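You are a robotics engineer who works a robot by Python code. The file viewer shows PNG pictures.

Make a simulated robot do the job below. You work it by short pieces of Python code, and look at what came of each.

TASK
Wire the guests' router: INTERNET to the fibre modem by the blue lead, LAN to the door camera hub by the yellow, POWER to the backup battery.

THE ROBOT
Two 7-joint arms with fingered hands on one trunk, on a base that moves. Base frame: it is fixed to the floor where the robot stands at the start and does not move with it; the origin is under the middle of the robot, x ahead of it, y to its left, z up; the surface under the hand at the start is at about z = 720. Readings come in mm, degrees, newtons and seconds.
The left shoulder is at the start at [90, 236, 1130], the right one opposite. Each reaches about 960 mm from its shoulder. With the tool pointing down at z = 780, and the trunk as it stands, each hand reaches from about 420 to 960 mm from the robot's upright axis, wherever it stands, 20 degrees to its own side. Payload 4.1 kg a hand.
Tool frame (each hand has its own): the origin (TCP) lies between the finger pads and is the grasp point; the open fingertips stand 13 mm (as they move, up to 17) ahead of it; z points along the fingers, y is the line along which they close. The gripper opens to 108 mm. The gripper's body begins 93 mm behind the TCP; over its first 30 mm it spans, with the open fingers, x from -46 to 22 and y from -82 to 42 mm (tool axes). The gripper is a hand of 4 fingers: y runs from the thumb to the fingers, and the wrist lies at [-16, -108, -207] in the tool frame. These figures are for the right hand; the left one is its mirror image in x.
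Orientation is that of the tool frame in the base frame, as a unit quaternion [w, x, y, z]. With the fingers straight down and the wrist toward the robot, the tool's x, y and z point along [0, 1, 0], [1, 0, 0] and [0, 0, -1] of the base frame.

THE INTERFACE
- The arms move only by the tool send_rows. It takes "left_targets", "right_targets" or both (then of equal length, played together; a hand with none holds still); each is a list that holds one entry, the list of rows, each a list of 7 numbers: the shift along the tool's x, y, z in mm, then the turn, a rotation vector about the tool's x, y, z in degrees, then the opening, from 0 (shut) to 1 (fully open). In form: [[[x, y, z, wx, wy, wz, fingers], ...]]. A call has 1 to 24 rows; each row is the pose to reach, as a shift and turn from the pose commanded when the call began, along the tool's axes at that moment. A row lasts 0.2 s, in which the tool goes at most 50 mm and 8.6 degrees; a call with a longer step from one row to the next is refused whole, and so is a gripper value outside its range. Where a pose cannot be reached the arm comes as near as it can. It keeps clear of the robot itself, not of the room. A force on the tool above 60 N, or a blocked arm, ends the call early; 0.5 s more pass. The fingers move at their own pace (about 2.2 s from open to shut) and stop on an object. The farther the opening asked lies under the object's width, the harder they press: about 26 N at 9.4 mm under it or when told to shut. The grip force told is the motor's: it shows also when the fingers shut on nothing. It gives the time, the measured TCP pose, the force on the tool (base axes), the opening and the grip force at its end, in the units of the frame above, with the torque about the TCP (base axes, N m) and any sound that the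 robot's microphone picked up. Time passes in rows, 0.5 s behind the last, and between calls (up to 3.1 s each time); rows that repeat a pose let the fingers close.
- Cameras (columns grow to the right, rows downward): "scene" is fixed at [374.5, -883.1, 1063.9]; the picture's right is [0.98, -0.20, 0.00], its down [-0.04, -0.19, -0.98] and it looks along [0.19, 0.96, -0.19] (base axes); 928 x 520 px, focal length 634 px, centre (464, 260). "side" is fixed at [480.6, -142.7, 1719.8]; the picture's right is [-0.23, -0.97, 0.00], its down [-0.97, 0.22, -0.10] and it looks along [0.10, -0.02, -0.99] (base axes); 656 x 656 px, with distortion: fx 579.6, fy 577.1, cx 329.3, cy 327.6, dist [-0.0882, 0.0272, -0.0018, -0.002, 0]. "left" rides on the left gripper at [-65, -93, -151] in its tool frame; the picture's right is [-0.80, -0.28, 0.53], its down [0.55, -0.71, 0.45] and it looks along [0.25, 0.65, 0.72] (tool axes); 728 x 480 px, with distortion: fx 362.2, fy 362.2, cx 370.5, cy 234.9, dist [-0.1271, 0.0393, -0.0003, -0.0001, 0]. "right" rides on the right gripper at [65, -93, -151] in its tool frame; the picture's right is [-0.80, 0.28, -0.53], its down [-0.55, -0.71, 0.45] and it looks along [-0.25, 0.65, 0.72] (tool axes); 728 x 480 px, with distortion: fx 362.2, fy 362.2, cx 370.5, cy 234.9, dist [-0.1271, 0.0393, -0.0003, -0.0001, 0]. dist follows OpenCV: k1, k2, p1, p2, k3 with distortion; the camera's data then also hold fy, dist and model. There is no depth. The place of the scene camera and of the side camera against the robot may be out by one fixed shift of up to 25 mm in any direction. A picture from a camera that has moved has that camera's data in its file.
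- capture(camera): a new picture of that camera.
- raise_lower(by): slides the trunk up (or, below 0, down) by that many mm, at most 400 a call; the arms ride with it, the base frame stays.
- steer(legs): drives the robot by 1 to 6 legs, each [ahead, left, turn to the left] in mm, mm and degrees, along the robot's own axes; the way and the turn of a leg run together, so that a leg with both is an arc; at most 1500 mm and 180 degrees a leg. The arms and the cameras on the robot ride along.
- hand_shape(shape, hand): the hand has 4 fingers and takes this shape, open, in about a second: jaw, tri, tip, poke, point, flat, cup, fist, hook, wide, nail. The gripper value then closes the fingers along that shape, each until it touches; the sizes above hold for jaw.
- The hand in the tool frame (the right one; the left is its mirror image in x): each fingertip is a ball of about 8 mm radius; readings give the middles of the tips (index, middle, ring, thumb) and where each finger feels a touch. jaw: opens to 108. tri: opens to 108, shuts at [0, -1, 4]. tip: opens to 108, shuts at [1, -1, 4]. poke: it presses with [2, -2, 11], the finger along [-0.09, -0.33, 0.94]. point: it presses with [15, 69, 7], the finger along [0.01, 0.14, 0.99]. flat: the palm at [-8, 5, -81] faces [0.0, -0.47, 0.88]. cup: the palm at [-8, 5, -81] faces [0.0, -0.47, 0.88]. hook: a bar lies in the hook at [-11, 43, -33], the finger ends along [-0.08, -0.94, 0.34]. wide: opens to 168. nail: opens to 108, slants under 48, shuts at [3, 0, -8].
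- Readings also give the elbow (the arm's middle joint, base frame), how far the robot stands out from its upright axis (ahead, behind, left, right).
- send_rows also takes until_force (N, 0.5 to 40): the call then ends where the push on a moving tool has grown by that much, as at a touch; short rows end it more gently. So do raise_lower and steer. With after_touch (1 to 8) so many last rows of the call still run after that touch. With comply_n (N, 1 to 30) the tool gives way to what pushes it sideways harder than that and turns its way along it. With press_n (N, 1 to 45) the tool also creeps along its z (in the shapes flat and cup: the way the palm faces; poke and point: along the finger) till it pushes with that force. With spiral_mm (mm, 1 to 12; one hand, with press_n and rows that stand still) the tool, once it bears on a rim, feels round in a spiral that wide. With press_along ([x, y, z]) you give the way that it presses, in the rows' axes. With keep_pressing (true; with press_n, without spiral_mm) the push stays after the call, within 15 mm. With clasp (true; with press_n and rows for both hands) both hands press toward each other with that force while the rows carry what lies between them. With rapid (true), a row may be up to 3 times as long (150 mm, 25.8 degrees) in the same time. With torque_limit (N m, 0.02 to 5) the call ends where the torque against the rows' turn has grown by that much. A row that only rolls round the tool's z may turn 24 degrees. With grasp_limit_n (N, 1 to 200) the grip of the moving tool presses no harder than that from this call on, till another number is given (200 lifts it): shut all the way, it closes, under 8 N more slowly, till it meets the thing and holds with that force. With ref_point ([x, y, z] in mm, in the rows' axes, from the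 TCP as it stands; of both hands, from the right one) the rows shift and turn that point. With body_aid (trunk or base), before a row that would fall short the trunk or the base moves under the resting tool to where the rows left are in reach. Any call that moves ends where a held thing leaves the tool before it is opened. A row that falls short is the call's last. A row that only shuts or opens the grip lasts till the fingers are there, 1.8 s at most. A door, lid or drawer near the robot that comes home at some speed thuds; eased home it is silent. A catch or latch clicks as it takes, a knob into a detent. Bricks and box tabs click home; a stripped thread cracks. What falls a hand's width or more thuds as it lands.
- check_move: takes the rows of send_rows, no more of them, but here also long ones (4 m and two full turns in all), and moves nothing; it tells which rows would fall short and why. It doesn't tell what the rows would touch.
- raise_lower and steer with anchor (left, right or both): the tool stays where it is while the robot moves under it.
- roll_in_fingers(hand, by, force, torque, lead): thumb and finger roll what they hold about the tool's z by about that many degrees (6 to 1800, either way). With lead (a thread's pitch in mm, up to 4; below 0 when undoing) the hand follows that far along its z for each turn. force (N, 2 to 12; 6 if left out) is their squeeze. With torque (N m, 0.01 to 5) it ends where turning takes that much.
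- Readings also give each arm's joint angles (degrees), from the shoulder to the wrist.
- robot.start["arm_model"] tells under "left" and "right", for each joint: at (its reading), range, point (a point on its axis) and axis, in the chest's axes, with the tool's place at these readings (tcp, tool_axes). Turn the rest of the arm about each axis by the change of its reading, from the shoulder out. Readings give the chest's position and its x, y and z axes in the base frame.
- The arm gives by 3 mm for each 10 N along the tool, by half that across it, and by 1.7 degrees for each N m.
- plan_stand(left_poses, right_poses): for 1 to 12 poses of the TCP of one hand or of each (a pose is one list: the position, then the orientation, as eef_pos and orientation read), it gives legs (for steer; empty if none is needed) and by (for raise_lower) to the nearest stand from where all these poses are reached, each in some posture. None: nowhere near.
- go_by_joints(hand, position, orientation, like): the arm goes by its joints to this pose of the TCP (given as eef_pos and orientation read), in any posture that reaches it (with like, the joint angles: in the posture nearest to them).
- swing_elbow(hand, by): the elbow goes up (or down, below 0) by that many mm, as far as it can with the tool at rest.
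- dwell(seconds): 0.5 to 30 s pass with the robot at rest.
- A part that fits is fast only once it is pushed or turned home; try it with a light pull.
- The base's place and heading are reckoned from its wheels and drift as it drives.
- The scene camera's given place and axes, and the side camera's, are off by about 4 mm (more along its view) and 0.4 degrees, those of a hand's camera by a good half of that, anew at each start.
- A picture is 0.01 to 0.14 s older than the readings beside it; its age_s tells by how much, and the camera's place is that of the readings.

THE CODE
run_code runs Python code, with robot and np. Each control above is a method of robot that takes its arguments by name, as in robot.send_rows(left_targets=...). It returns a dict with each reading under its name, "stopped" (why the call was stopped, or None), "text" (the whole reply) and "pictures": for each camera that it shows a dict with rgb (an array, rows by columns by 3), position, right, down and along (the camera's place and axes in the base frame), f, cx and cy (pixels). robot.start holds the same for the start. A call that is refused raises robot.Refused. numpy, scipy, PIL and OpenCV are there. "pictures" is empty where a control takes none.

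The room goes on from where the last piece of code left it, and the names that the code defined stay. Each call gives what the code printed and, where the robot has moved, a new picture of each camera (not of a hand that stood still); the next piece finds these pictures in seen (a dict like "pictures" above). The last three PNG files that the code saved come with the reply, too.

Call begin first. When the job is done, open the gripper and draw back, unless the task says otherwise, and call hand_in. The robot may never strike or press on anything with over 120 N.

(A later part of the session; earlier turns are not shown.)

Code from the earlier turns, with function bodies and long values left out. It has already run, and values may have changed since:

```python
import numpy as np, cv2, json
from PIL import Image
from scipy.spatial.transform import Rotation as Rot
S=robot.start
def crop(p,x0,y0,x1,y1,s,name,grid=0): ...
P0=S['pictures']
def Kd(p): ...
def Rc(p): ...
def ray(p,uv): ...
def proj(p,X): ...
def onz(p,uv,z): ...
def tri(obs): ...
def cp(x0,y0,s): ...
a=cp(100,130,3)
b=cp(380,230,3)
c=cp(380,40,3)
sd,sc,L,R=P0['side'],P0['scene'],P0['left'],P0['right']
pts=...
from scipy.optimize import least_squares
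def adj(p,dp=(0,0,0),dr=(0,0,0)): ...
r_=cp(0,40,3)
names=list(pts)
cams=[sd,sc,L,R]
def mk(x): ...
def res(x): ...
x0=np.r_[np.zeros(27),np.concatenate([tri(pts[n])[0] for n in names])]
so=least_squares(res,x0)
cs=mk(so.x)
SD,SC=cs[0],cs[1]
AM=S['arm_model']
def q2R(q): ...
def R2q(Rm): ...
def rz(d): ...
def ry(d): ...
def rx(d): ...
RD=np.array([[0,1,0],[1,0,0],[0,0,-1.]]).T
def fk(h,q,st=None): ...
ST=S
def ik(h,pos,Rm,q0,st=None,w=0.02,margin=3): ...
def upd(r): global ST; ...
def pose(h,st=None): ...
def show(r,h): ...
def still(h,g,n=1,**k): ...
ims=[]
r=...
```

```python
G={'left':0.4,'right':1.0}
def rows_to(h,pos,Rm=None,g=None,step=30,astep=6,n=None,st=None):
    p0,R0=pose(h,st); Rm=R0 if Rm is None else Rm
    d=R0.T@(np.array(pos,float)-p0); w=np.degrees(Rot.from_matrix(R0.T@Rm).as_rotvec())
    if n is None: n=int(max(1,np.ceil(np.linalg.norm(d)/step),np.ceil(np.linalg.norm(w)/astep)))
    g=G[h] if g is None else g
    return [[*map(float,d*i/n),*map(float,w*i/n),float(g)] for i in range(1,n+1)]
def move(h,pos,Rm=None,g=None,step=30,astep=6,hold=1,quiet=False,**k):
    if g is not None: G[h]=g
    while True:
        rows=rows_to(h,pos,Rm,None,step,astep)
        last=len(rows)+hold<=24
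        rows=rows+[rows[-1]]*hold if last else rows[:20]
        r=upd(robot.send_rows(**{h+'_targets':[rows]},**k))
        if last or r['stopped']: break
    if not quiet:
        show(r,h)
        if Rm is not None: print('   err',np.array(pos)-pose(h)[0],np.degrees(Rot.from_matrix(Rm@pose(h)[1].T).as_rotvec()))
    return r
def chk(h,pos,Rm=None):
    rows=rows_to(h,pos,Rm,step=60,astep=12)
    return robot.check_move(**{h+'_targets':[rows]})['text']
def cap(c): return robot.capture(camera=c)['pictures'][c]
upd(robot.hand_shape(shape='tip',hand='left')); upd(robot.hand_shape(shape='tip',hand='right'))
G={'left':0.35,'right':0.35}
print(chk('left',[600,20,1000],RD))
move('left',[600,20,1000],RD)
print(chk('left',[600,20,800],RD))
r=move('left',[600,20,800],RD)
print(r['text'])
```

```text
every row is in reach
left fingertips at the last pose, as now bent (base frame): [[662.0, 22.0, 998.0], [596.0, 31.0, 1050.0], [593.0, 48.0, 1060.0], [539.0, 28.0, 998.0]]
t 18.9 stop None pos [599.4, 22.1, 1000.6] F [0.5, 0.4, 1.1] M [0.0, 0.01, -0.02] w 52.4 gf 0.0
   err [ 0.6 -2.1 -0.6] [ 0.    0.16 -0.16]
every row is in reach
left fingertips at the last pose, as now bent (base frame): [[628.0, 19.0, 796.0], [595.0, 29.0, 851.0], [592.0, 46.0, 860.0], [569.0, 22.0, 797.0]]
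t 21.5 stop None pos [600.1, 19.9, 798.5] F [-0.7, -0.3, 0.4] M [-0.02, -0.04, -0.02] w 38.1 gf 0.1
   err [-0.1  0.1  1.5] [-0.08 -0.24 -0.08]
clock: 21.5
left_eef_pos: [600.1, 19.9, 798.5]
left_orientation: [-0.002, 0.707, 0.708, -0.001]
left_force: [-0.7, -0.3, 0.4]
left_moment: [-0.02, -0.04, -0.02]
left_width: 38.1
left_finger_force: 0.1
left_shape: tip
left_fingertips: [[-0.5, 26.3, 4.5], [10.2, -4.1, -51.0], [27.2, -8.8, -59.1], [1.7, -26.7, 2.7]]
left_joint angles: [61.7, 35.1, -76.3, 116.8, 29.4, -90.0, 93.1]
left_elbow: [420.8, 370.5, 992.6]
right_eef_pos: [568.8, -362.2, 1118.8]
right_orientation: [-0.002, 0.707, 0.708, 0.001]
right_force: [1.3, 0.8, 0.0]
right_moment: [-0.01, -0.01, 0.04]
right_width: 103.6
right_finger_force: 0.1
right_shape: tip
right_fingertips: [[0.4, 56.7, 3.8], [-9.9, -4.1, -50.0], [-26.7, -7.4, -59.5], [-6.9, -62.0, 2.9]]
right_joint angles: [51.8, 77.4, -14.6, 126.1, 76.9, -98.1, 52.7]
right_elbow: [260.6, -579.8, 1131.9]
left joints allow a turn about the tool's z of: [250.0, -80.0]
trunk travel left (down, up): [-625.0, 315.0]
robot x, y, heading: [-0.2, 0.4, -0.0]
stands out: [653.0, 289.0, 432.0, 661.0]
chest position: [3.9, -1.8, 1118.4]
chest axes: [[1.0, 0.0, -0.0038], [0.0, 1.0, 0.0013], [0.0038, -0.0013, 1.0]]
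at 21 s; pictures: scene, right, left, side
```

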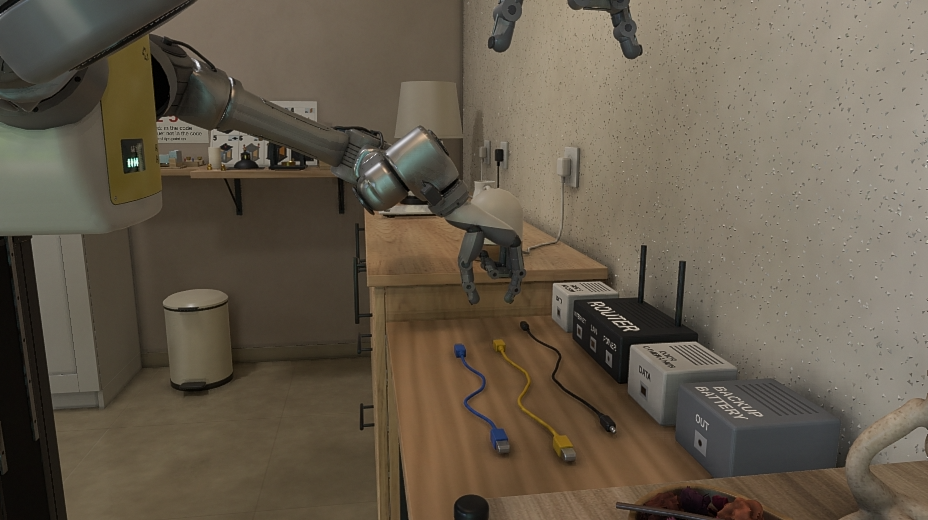

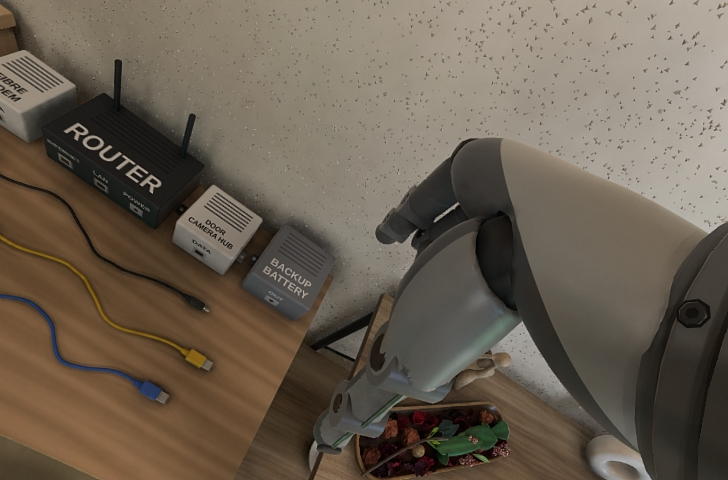

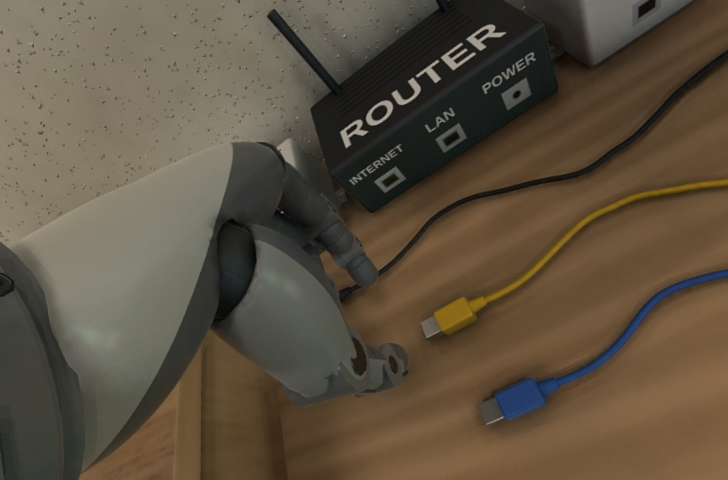

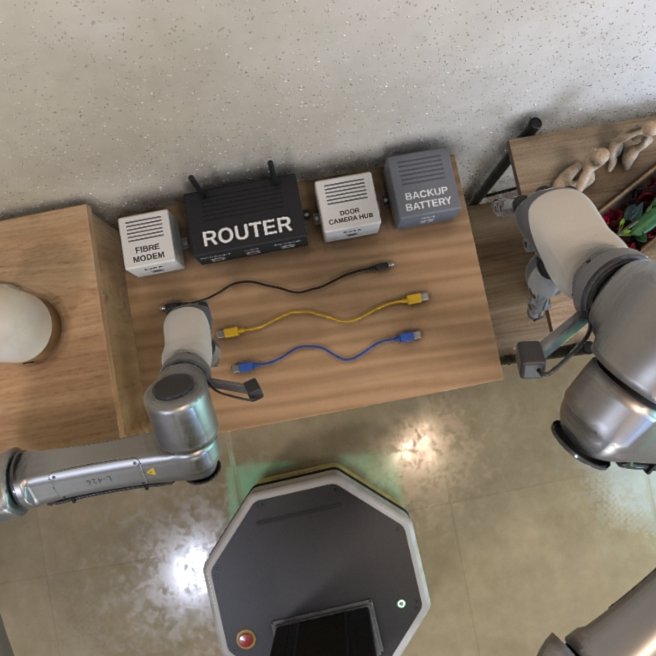

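```python
V={}
V['L1']=seen['left']
move('left',[670,40,800],RD); V['L2']=cap('left')
move('left',[670,110,810],rz(45)@RD); V['L3']=cap('left')
move('left',[670,-60,800],rz(0)@RD); V['L4']=cap('left')
crop(V['L1'],400,270,600,450,6,'a.png',10)
crop(V['L2'],400,130,700,360,4,'b.png',10)
crop(V['L3'],380,130,728,440,4,'c.png',10)
```

```text
t 22.8 stop None pos [668.9, 41.1, 801.3] F [0.5, 0.1, -0.5] M [0.02, 0.01, 0.0] w 38.1 gf 0.1
   err [ 1.1 -1.1 -1.3] [-0.16  0.    0.  ]
t 24.9 stop None pos [671.4, 109.1, 809.4] F [0.7, -1.2, -0.6] M [0.03, 0.01, 0.01] w 38.1 gf 0.1
   err [-1.4  0.9  0.6] [ 0.45  0.19 -0.18]
t 27.1 stop None pos [669.0, -61.8, 800.4] F [0.0, 0.5, 0.4] M [0.02, 0.01, 0.03] w 38.1 gf 0.0
   err [ 1.   1.8 -0.4] [-0.24  0.08  0.49]
at 27 s; pictures: scene, left, side, a.png, b.png, c.png
```

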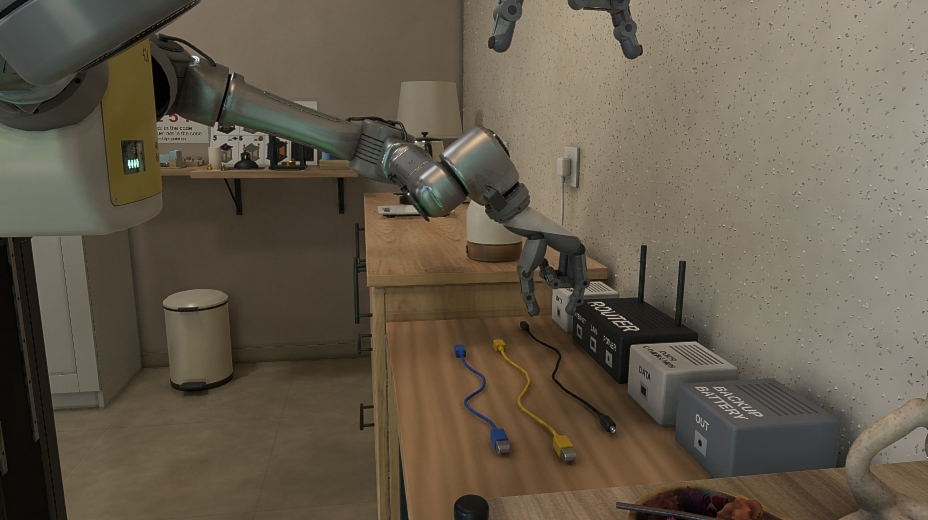

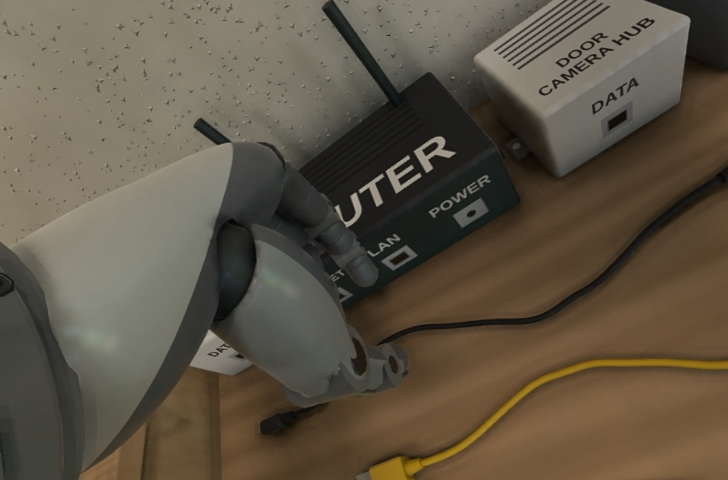

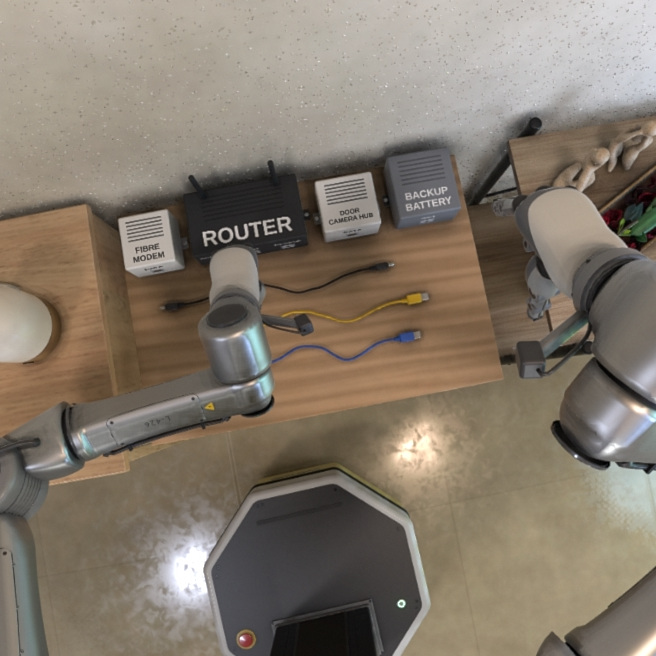

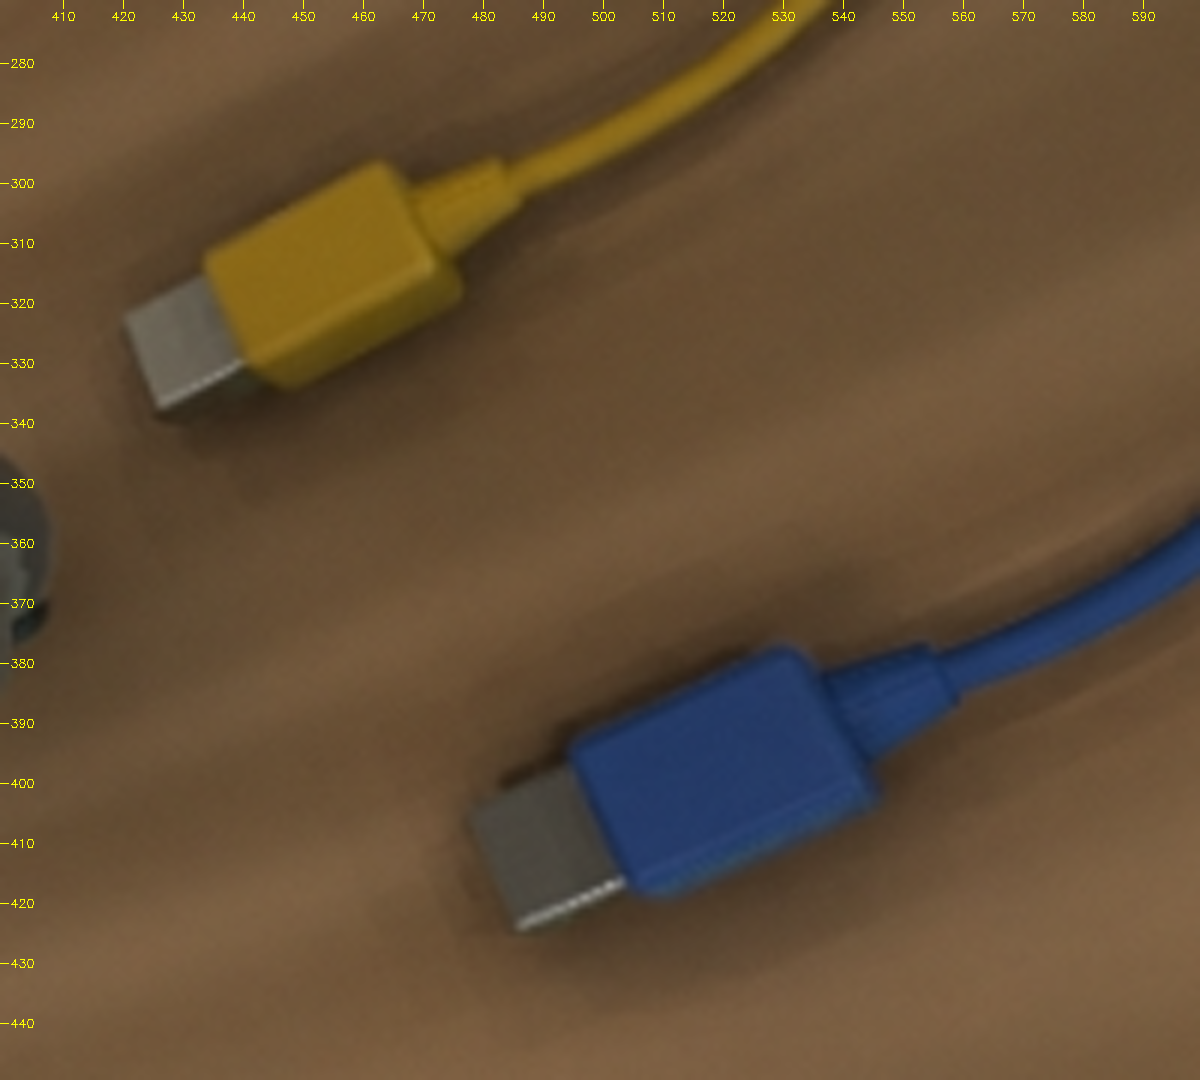

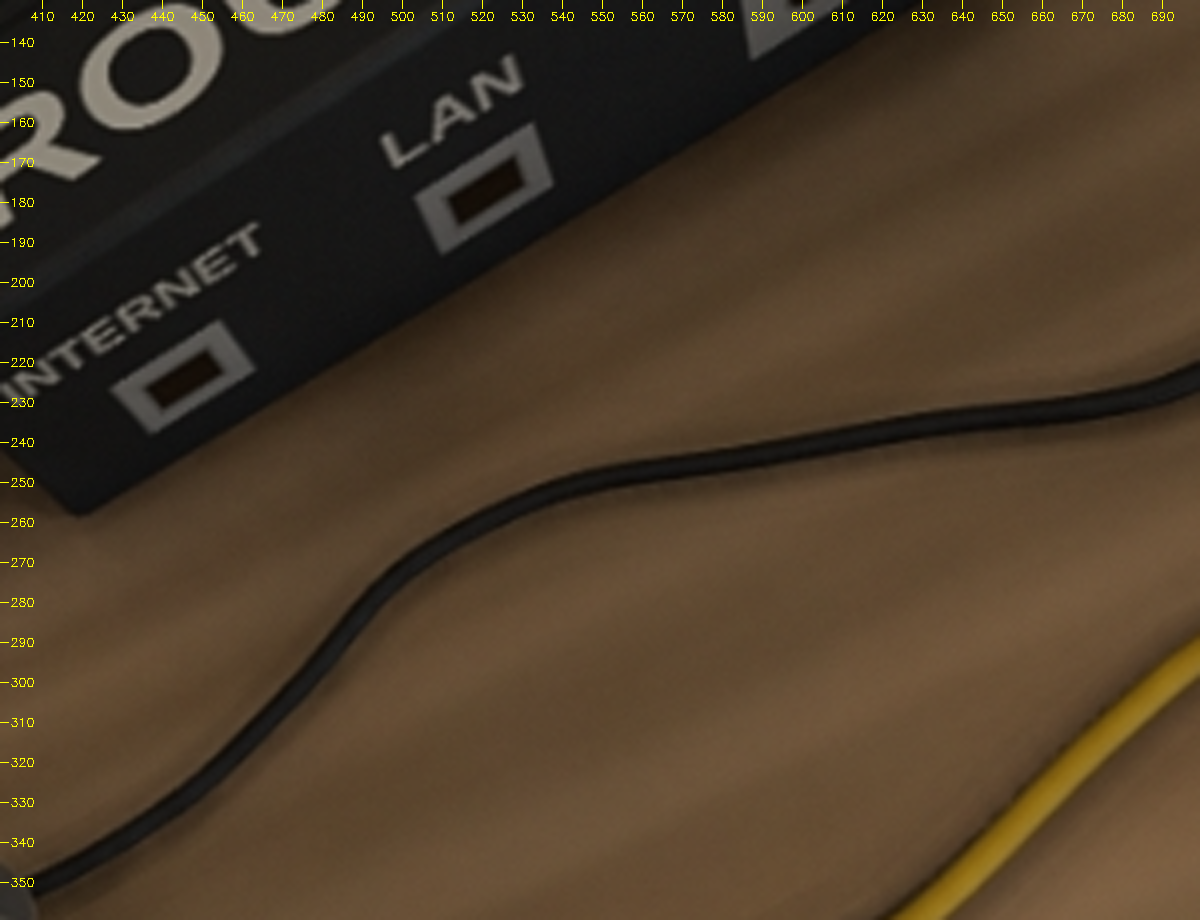

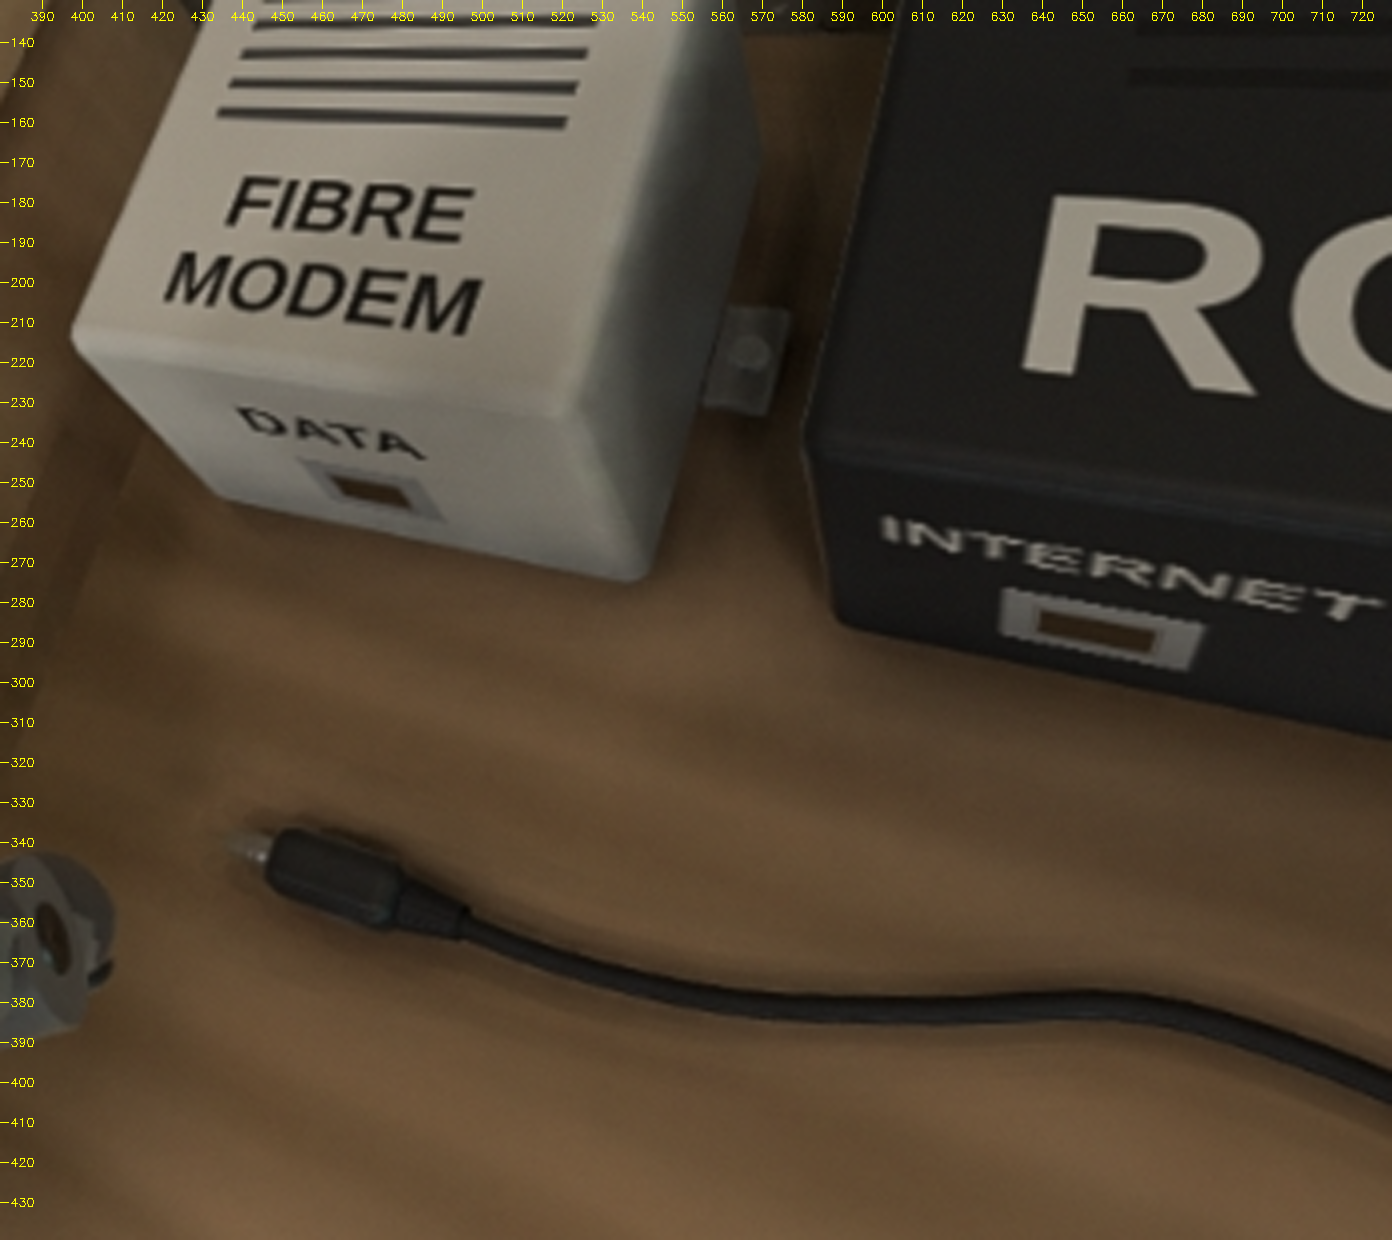

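```python
move('left',[620,60,880],RD)
move('left',[620,150,1000],RD)
print(chk('right',[600,-340,950],RD))
move('right',[600,-340,950],RD)
move('right',[600,-340,805],RD); V['R1']=cap('right')
move('right',[665,-380,810],rz(-45)@RD); V['R2']=cap('right')
move('right',[640,-230,800],rz(-20)@RD); V['R3']=cap('right')
move('right',[620,-400,810],rz(0)@RD); V['R4']=cap('right')
Image.fromarray(np.vstack([np.hstack([V['R1']['rgb'],V['R2']['rgb']]),np.hstack([V['R3']['rgb'],V['R4']['rgb']])])).save('a.png')
```

```text
t 28.8 stop None pos [620.0, 60.2, 878.2] F [-0.3, -0.2, -0.1] M [0.06, 0.02, -0.02] w 38.1 gf 0.0
   err [ 0.  -0.2  1.8] [-0.08 -0.08 -0.16]
t 30.6 stop None pos [619.4, 150.9, 1000.4] F [0.2, -0.4, 0.3] M [-0.01, 0.01, -0.04] w 38.1 gf 0.3
   err [ 0.6 -0.9 -0.4] [-0.08 -0.08 -0.16]
every row is in reach
right fingertips at the last pose, as now bent (base frame): [[656.0, -340.0, 947.0], [595.0, -349.0, 1001.0], [591.0, -366.0, 1010.0], [538.0, -347.0, 949.0]]
t 33.2 stop None pos [599.2, -341.9, 951.5] F [-0.4, 0.3, 0.3] M [0.05, 0.01, 0.02] w 35.6 gf 0.1
   err [ 0.8  1.9 -1.5] [-0.24 -0.08 -0.08]
t 34.7 stop None pos [600.7, -340.3, 804.5] F [0.2, -0.7, -0.9] M [0.01, 0.01, 0.04] w 35.6 gf 0.0
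   err [-0.7  0.3  0.5] [0.49 0.16 0.  ]
t 36.9 stop None pos [664.4, -379.8, 808.9] F [-0.7, 0.5, -0.1] M [-0.01, 0.0, 0.01] w 35.6 gf 0.0
   err [ 0.6 -0.2  1.1] [ 0.04 -0.11  0.44]
t 38.6 stop None pos [640.7, -227.9, 800.6] F [0.0, -0.1, -0.7] M [0.0, 0.01, -0.04] w 35.6 gf 0.0
   err [-0.7 -2.1 -0.6] [ 0.19  0.13 -0.37]
t 40.3 stop None pos [618.2, -402.4, 810.5] F [-0.4, 0.4, 0.5] M [-0.01, -0.03, 0.03] w 35.6 gf 0.1
   err [ 1.8  2.4 -0.5] [-0.08 -0.08  0.16]
at 40 s; pictures: scene, right, left, side, a.png
```

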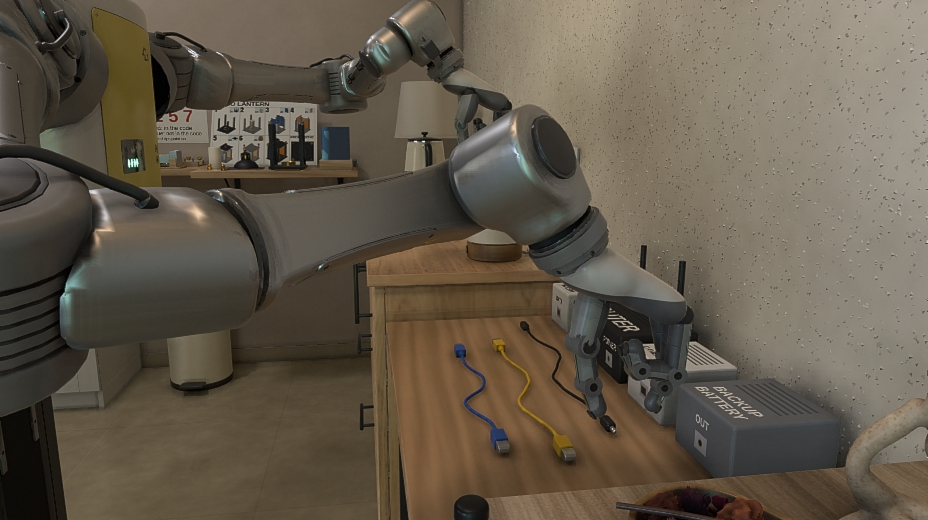

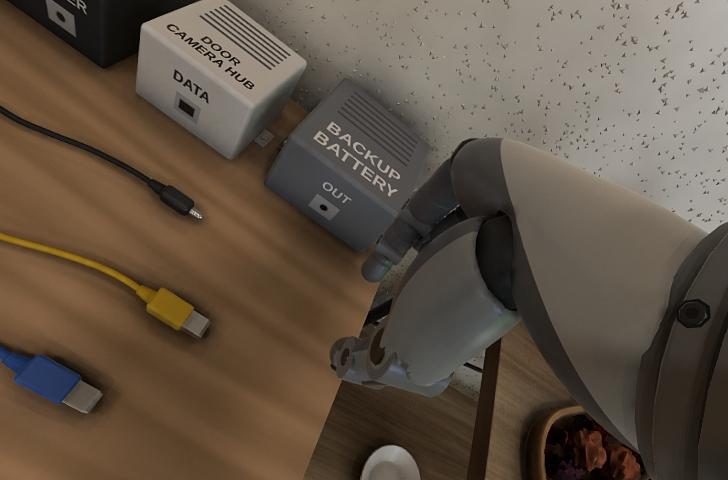

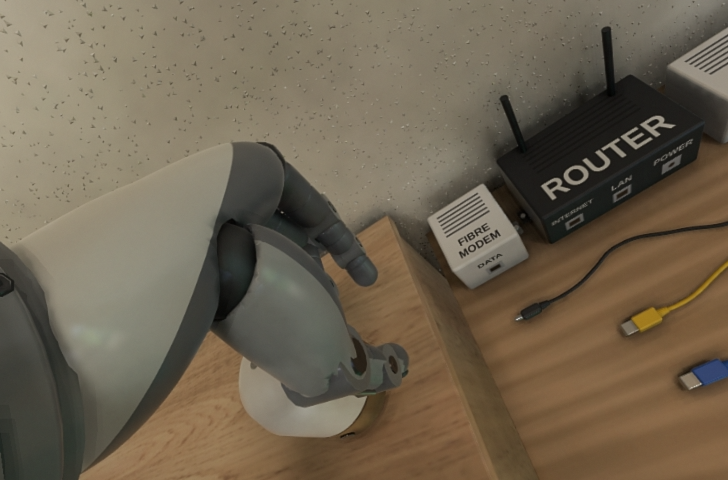

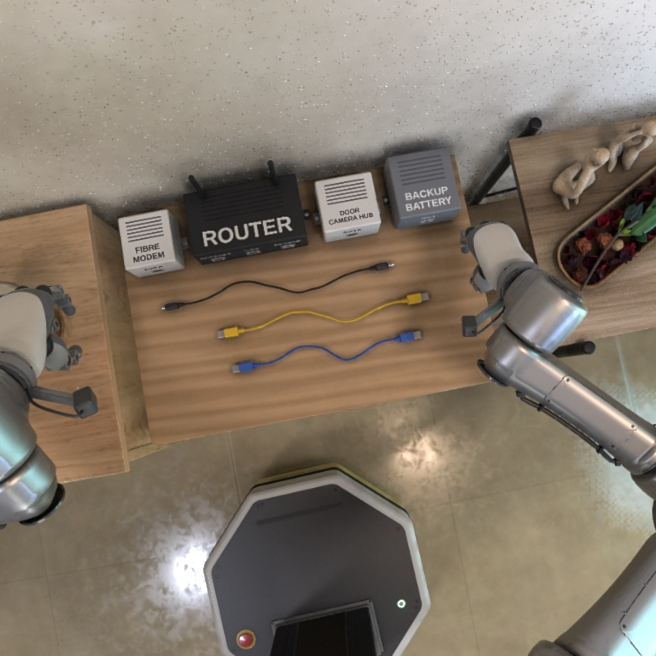

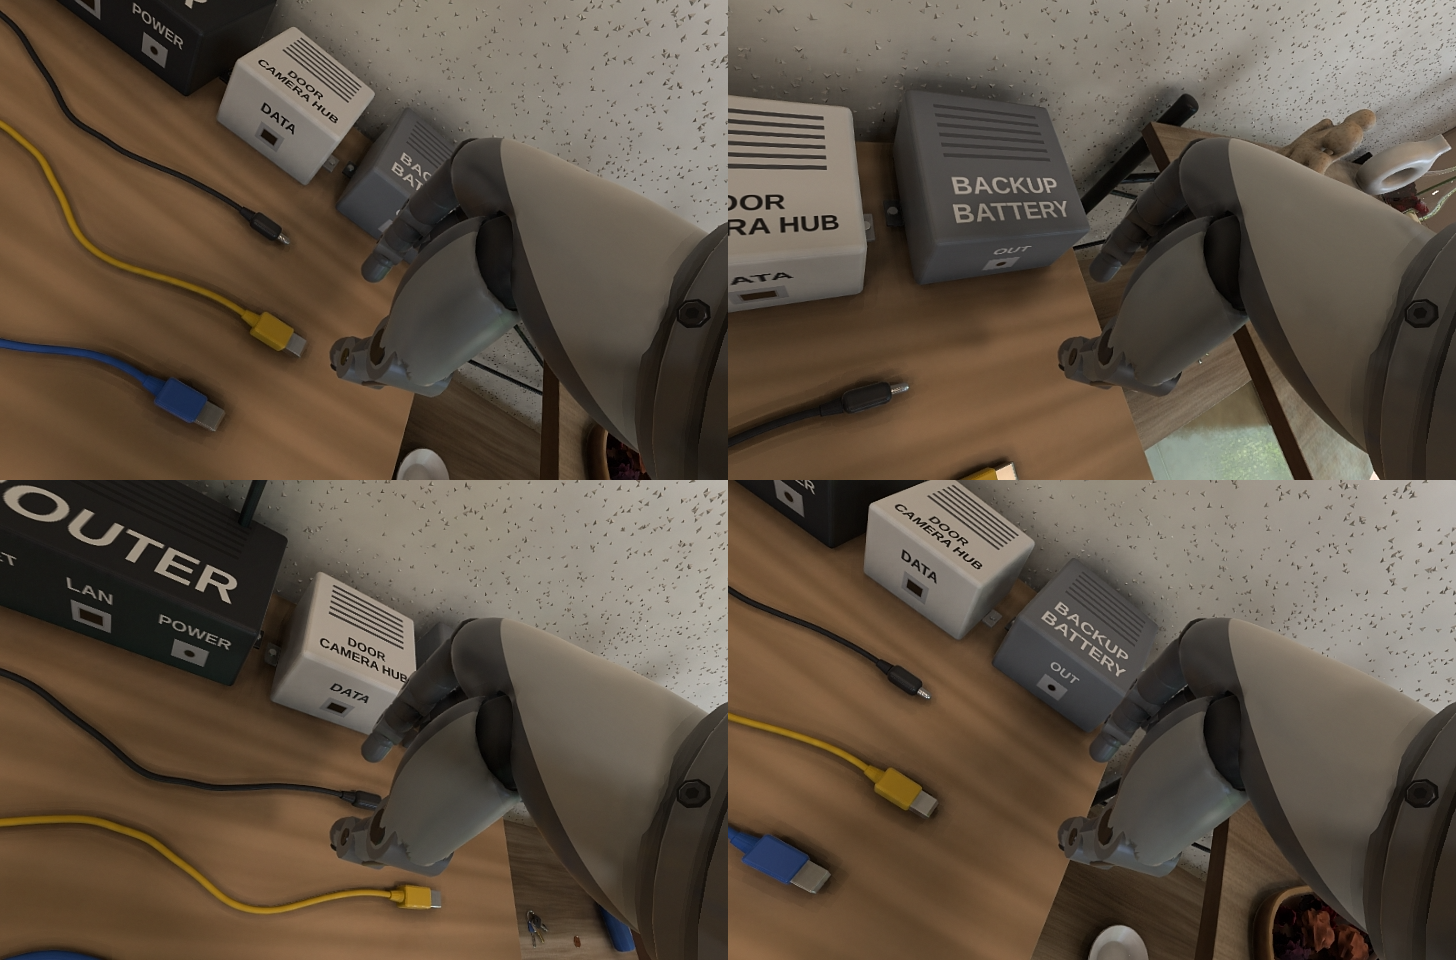

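```python
V['L0']=P0['left'];V['R0']=P0['right'];V['L5']=seen['left']
SOCK={n:X for n,X in zip(names,so.x[27:].reshape(-1,3)) if n in('modem','inet','lan','pow','hub','bat')}
PHI=-2.35
U=rz(PHI)@[1,0,0]; W=rz(PHI)@[0,1,0]; Z=np.array([0,0,1.])
def rect(p,c,ex,ey,half=18,s=5,halfy=None):
    halfy=halfy or half
    g=(np.arange(2*half*s)+.5)/s-half; gy=(np.arange(2*halfy*s)+.5)/s-halfy
    X=np.array(c)+g[None,:,None]*ex+gy[:,None,None]*ey
    uv=proj(p,X.reshape(-1,3)).reshape(len(gy),len(g),2).astype(np.float32)
    return cv2.remap(p['rgb'],uv[...,0],uv[...,1],cv2.INTER_CUBIC)
vis={'modem':['L0','L5','L3'],'inet':['L0','L5','L1','L2','L3','R0'],'lan':['L0','L5','L1','L2','L4','R0','R3'],'pow':['L0','L5','L1','L4','R0','R1','R3','R4'],'hub':['L0','L4','R0','R1','R2','R3','R4'],'bat':['R0','R2','R4']}
rowsI=[]
for n,vs in vis.items():
    row=[]
    for v in vs:
        im=rect(V[v],SOCK[n],-W,-Z).copy()
        im=np.clip(im*1.6,0,255).astype(np.uint8)
        cv2.line(im,(90,0),(90,20),(255,255,0),1);cv2.line(im,(0,90),(20,90),(255,255,0),1);cv2.putText(im,n+v,(0,175),0,.45,(0,255,0),1)
        row.append(im)
    row+= [np.zeros((180,180,3),np.uint8)]*(8-len(row))
    rowsI.append(np.hstack(row))
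Image.fromarray(np.vstack(rowsI)).save('a.png')
```

```text
at 40 s; pictures: a.png
```

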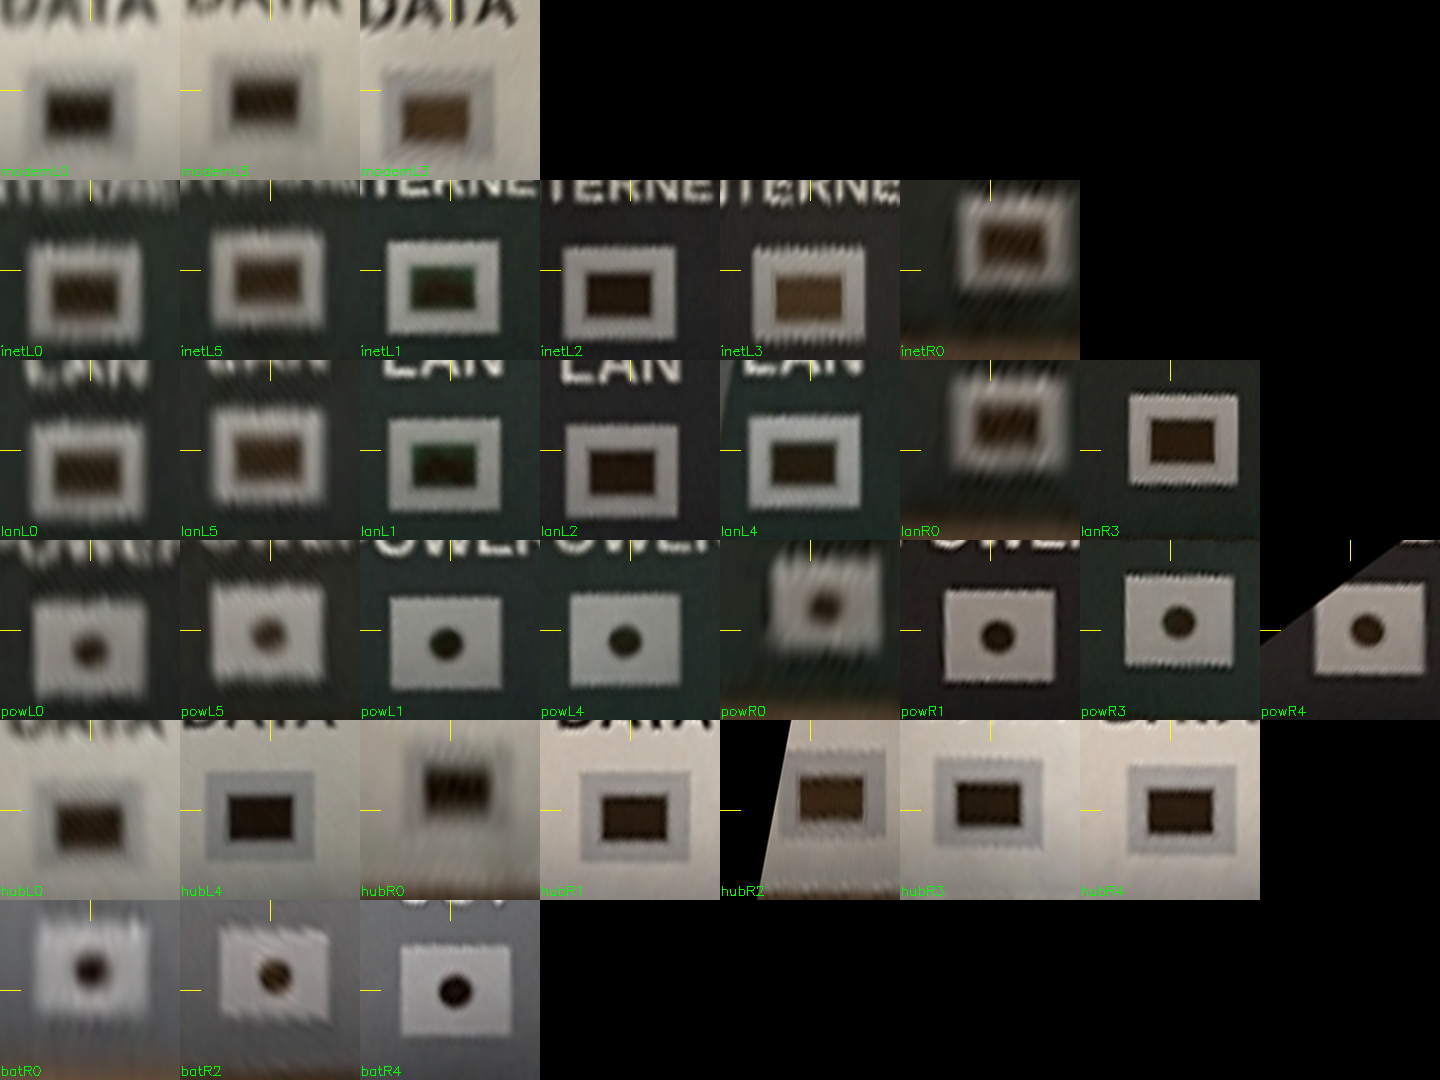

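```python
meas={'modem':[(79,114),(85,101),(76,117)],
'inet':[(85,115),(88,101),(83,107),(79,113),(89,116),(113,63)],
'lan':[(87,112),(89,96),(85,105),(82,111),(84,102),(108,65),(103,80)],
'pow':[(90,110),(88,94),(86,103),(85,100),(105,67),(99,96),(99,81),(108,90)],
'hub':[(89,107),(80,97),(97,68),(94,97),(111,78),(89,84),(101,91)],
'bat':[(91,70),(95,76),(95,91)]}
OBS=[]
for n in vis:
    for v,(X,Y) in zip(vis[n],meas[n]):
        OBS.append((n,v,proj(V[v],SOCK[n]-W*(X-90)/5-Z*(Y-90)/5)))
PL={n:X for n,X in zip(names,so.x[27:].reshape(-1,3)) if n[-1] in 'LR'}
vis2={'blueL':['L0','L1','L5'],'yelL':['L0','L1','L5','L2'],'blkL':['L0','L5','L3'],'blueR':['R0','R1','R4'],'yelR':['R0','R1','R3','R4'],'blkR':['R0','R1','R2','R4']}
rowsI=[]
for n,vs in vis2.items():
    row=[]
    for v in vs:
        im=rect(V[v],PL[n],np.array([0,-1,0]),np.array([-1,0,0]),half=35,halfy=18).copy()
        im=np.clip(im*1.6,0,255).astype(np.uint8)
        cv2.line(im,(175,0),(175,20),(255,255,0),1);cv2.line(im,(0,90),(20,90),(255,255,0),1);cv2.putText(im,n+v,(0,175),0,.45,(0,255,0),1)
        row.append(im)
    row+= [np.zeros((180,350,3),np.uint8)]*(4-len(row))
    rowsI.append(np.hstack(row))
Image.fromarray(np.vstack(rowsI)).save('a.png')
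```

```text
at 40 s; pictures: a.png
```

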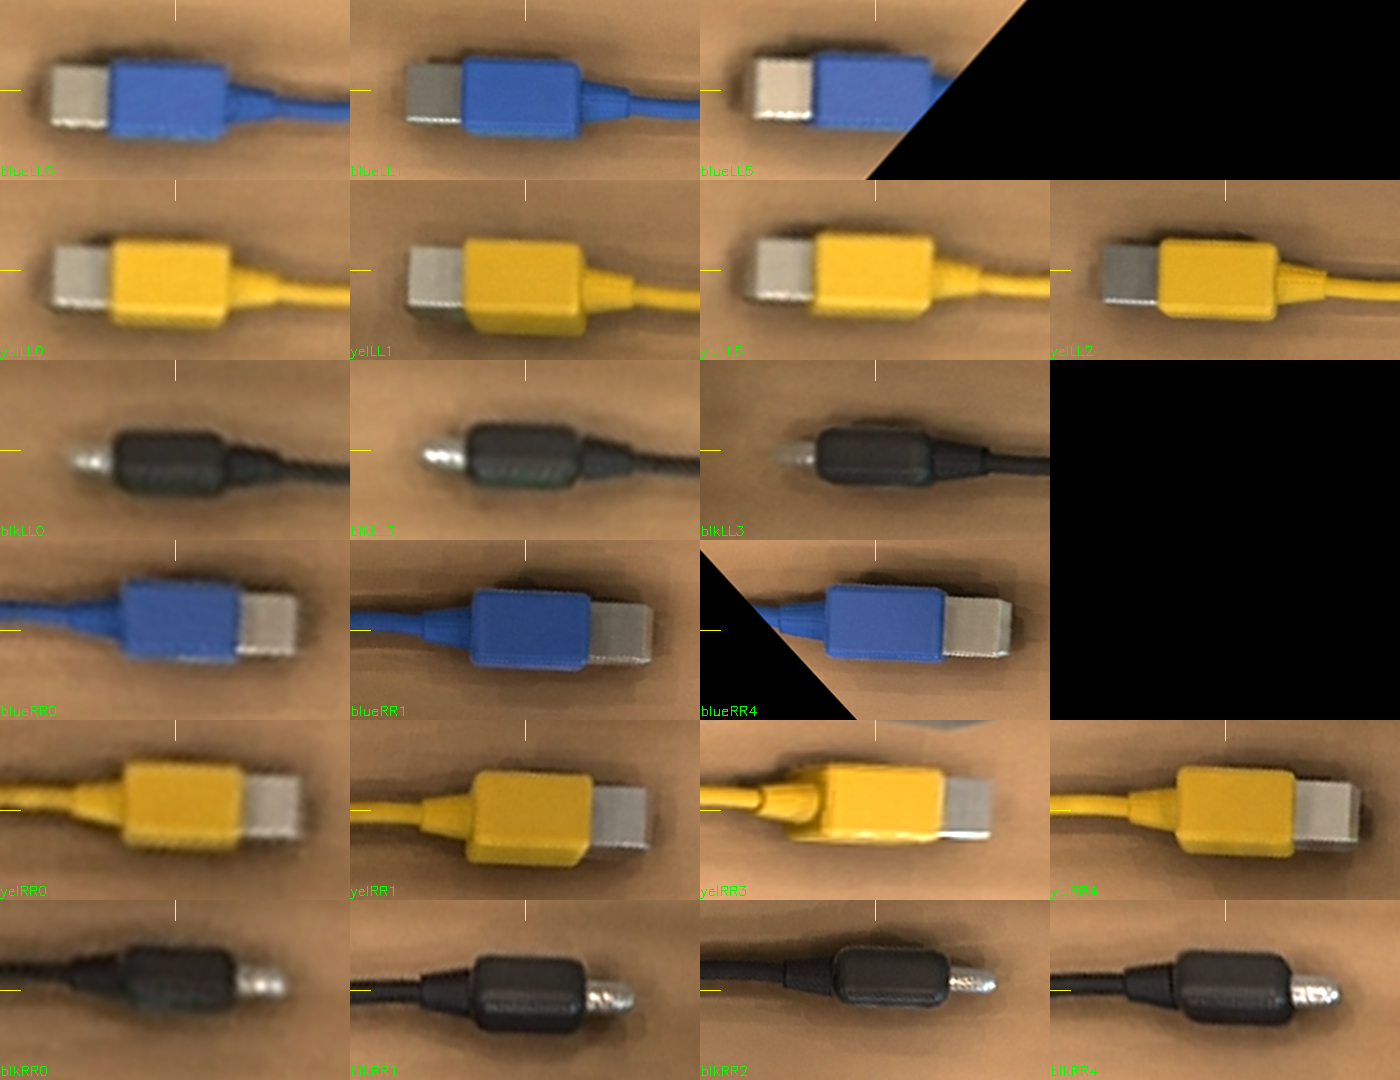

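```python
m2={'blueL':[(168,98),(171,97),(173,90)],'yelL':[(171,100),(173,97),(174,92),(168,99)],'blkL':[(169,103),(172,96),(174,97)],
'blueR':[(181,80),(182,89),(185,83)],'yelR':[(183,82),(183,92),(185,81),(185,88)],'blkR':[(180,79),(179,93),(191,77),(183,87)]}
for n in vis2:
    for v,(X,Y) in zip(vis2[n],m2[n]):
        OBS.append((n,v,proj(V[v],PL[n]+np.array([-(Y-90)/5,-(X-175)/5,0]))))
V['sd']=sd;V['sc']=sc
for n in pts:
    for p,uv in pts[n]:
        if p is sd: OBS.append((n,'sd',np.array(uv)))
        elif p is sc: OBS.append((n,'sc',np.array(uv)))
        elif n[:3]=='ant': OBS.append((n,'L0' if p is L else 'R0',np.array(uv)))
def cadj(p,d):
    Rm=Rc(p); return adj(p,Rm@d[:3],Rm@d[3:6])
vs=[v for v in V if v[0] in 'LR']
def unpack(x):
    cal={'left':x[0:6],'right':x[6:12]}; sh=x[12:15]
    C={'sd':adj(sd,sh+x[15:18],x[18:21]),'sc':adj(sc,sh+x[21:24],x[24:27])}
    for i,v in enumerate(vs): C[v]=cadj(V[v],cal['left' if v[0]=='L' else 'right']+x[27+6*i:33+6*i])
    return cal,C,dict(zip(names,x[27+6*len(vs):].reshape(-1,3)))
def res(x):
    cal,C,X=unpack(x); r=[]
    for n,v,uv in OBS: r+=list((proj(C[v],X[n])-uv)/(0.3 if v[0] in 'LR' else .6))
    r+=list(x[:12]/np.tile([1.6,1.6,1.6,.2,.2,.2],2))+list(x[12:15]/20)+list(x[15:27]/np.tile([2.5]*3+[.3]*3,2))
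    r+=list(x[27:27+6*len(vs)]/np.tile([.4]*3+[.08]*3,len(vs)))
    return np.array(r)
x0=np.r_[np.zeros(27+6*len(vs)),so.x[27:]]
s2=least_squares(res,x0,loss='soft_l1')
CAL,C,X=unpack(s2.x)
print(CAL,s2.x[12:27],np.sqrt(np.mean(s2.fun**2)))
print(s2.x[27:27+6*len(vs)].reshape(-1,6))
for n in X: print(n,X[n])
```

```text
{'left': array([ 1.89, -0.55, -0.42,  0.17, -0.01,  0.22]), 'right': array([ 0.35,  1.77, -1.04, -0.12, -0.12, -0.05])} [ -1.33  -7.13 -18.36  -0.23   0.31   1.28   0.38   0.12   0.02   0.21  -0.42  -1.6   -0.22  -0.05   0.03] 0.5018057444951826
[[-0.07  0.02  0.08  0.01 -0.01  0.01]
 [ 0.2  -0.89  0.1   0.09  0.03 -0.02]
 [ 0.01  0.15  0.07 -0.04 -0.01 -0.01]
 [ 0.23  0.17 -0.5  -0.01  0.08  0.03]
 [ 0.04 -0.39  0.41  0.03  0.04  0.04]
 [ 0.   -0.03 -0.8  -0.01 -0.03  0.  ]
 [-0.22  0.48  0.06 -0.07 -0.01  0.01]
 [ 0.12  0.03 -0.11  0.02 -0.02 -0.02]
 [-0.04 -0.17  0.13  0.03 -0.04 -0.04]
 [ 0.06  0.04  0.06  0.    0.01 -0.03]
 [-0.24  0.19 -0.09 -0.03 -0.04  0.07]]
modem [735.85  95.95 744.38]
inet [731.71  -9.05 743.9 ]
lan [729.35 -68.96 743.68]
pow [ 726.83 -128.85  743.52]
hub [ 722.01 -238.8   743.46]
bat [ 716.46 -368.71  743.69]
blueL [544.01 -14.   730.44]
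yelL [606.75  -2.19 731.32]
blkL [673.94  89.05 727.34]
blueR [ 532.04 -289.96  730.58]
yelR [ 592.71 -317.85  730.95]
blkR [ 660.41 -277.01  726.61]
ant1 [828.77 -13.45 876.04]
ant2 [ 823.85 -133.33  875.75]
at 40 s; pictures: none, as the robot has not moved
```

```python
SD,SC=C['sd'],C['sc']
def fix(p,name):
    if name in('left','right'): return cadj(p,CAL[name])
    q=dict(SD if name=='side' else SC); q['rgb']=p['rgb']; return q
def cap(c): return fix(robot.capture(camera=c)['pictures'][c],c)
def tips(h,st=None):
    st=st or ST
    p,Rm=pose(h,st); return np.array(st[h+'_fingertips'])@Rm.T+p
move('right',[560,-440,900],RD)
ims=[]
for shp in('tip','nail'):
    upd(robot.hand_shape(shape=shp,hand='right'))
    r=still('right',0.12,8); print(r['right_width'],r['right_fingertips'])
    p=cap('scene'); p0,_=pose('right')
    im=rect(p,p0+[0,0,20],np.array([1,0,0]),-Z,half=60,halfy=45,s=6).copy()
    for t in tips('right')[[0,3]]:
        cv2.circle(im,(int((t[0]-p0[0]+60)*6),int((p0[2]+20-t[2]+45)*6)),48,(255,255,0),1)
    cv2.line(im,(0,65*6),(720,65*6),(0,255,0),1)
    ims.append(np.vstack([im,crop(cap('right'),300,220,480,400,4,None)]))
Image.fromarray(np.hstack(ims)).save('a.png')
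```

```text
t 41.6 stop None pos [560.4, -440.5, 899.4] F [0.0, 0.1, 0.5] M [0.01, 0.0, 0.0] w 35.6 gf 0.1
   err [-0.4  0.5  0.6] [-0.24  0.08 -0.16]
13.6 [[0.3, 13.2, 4.5], [-9.9, -5.4, -51.3], [-26.7, -7.4, -59.5], [-0.2, -14.5, 2.8]]
12.7 [[3.5, 13.6, -6.5], [-9.9, -5.4, -51.3], [-26.7, -7.4, -59.5], [1.0, -14.3, -8.5]]
at 51 s; pictures: scene, right, side, a.png
```

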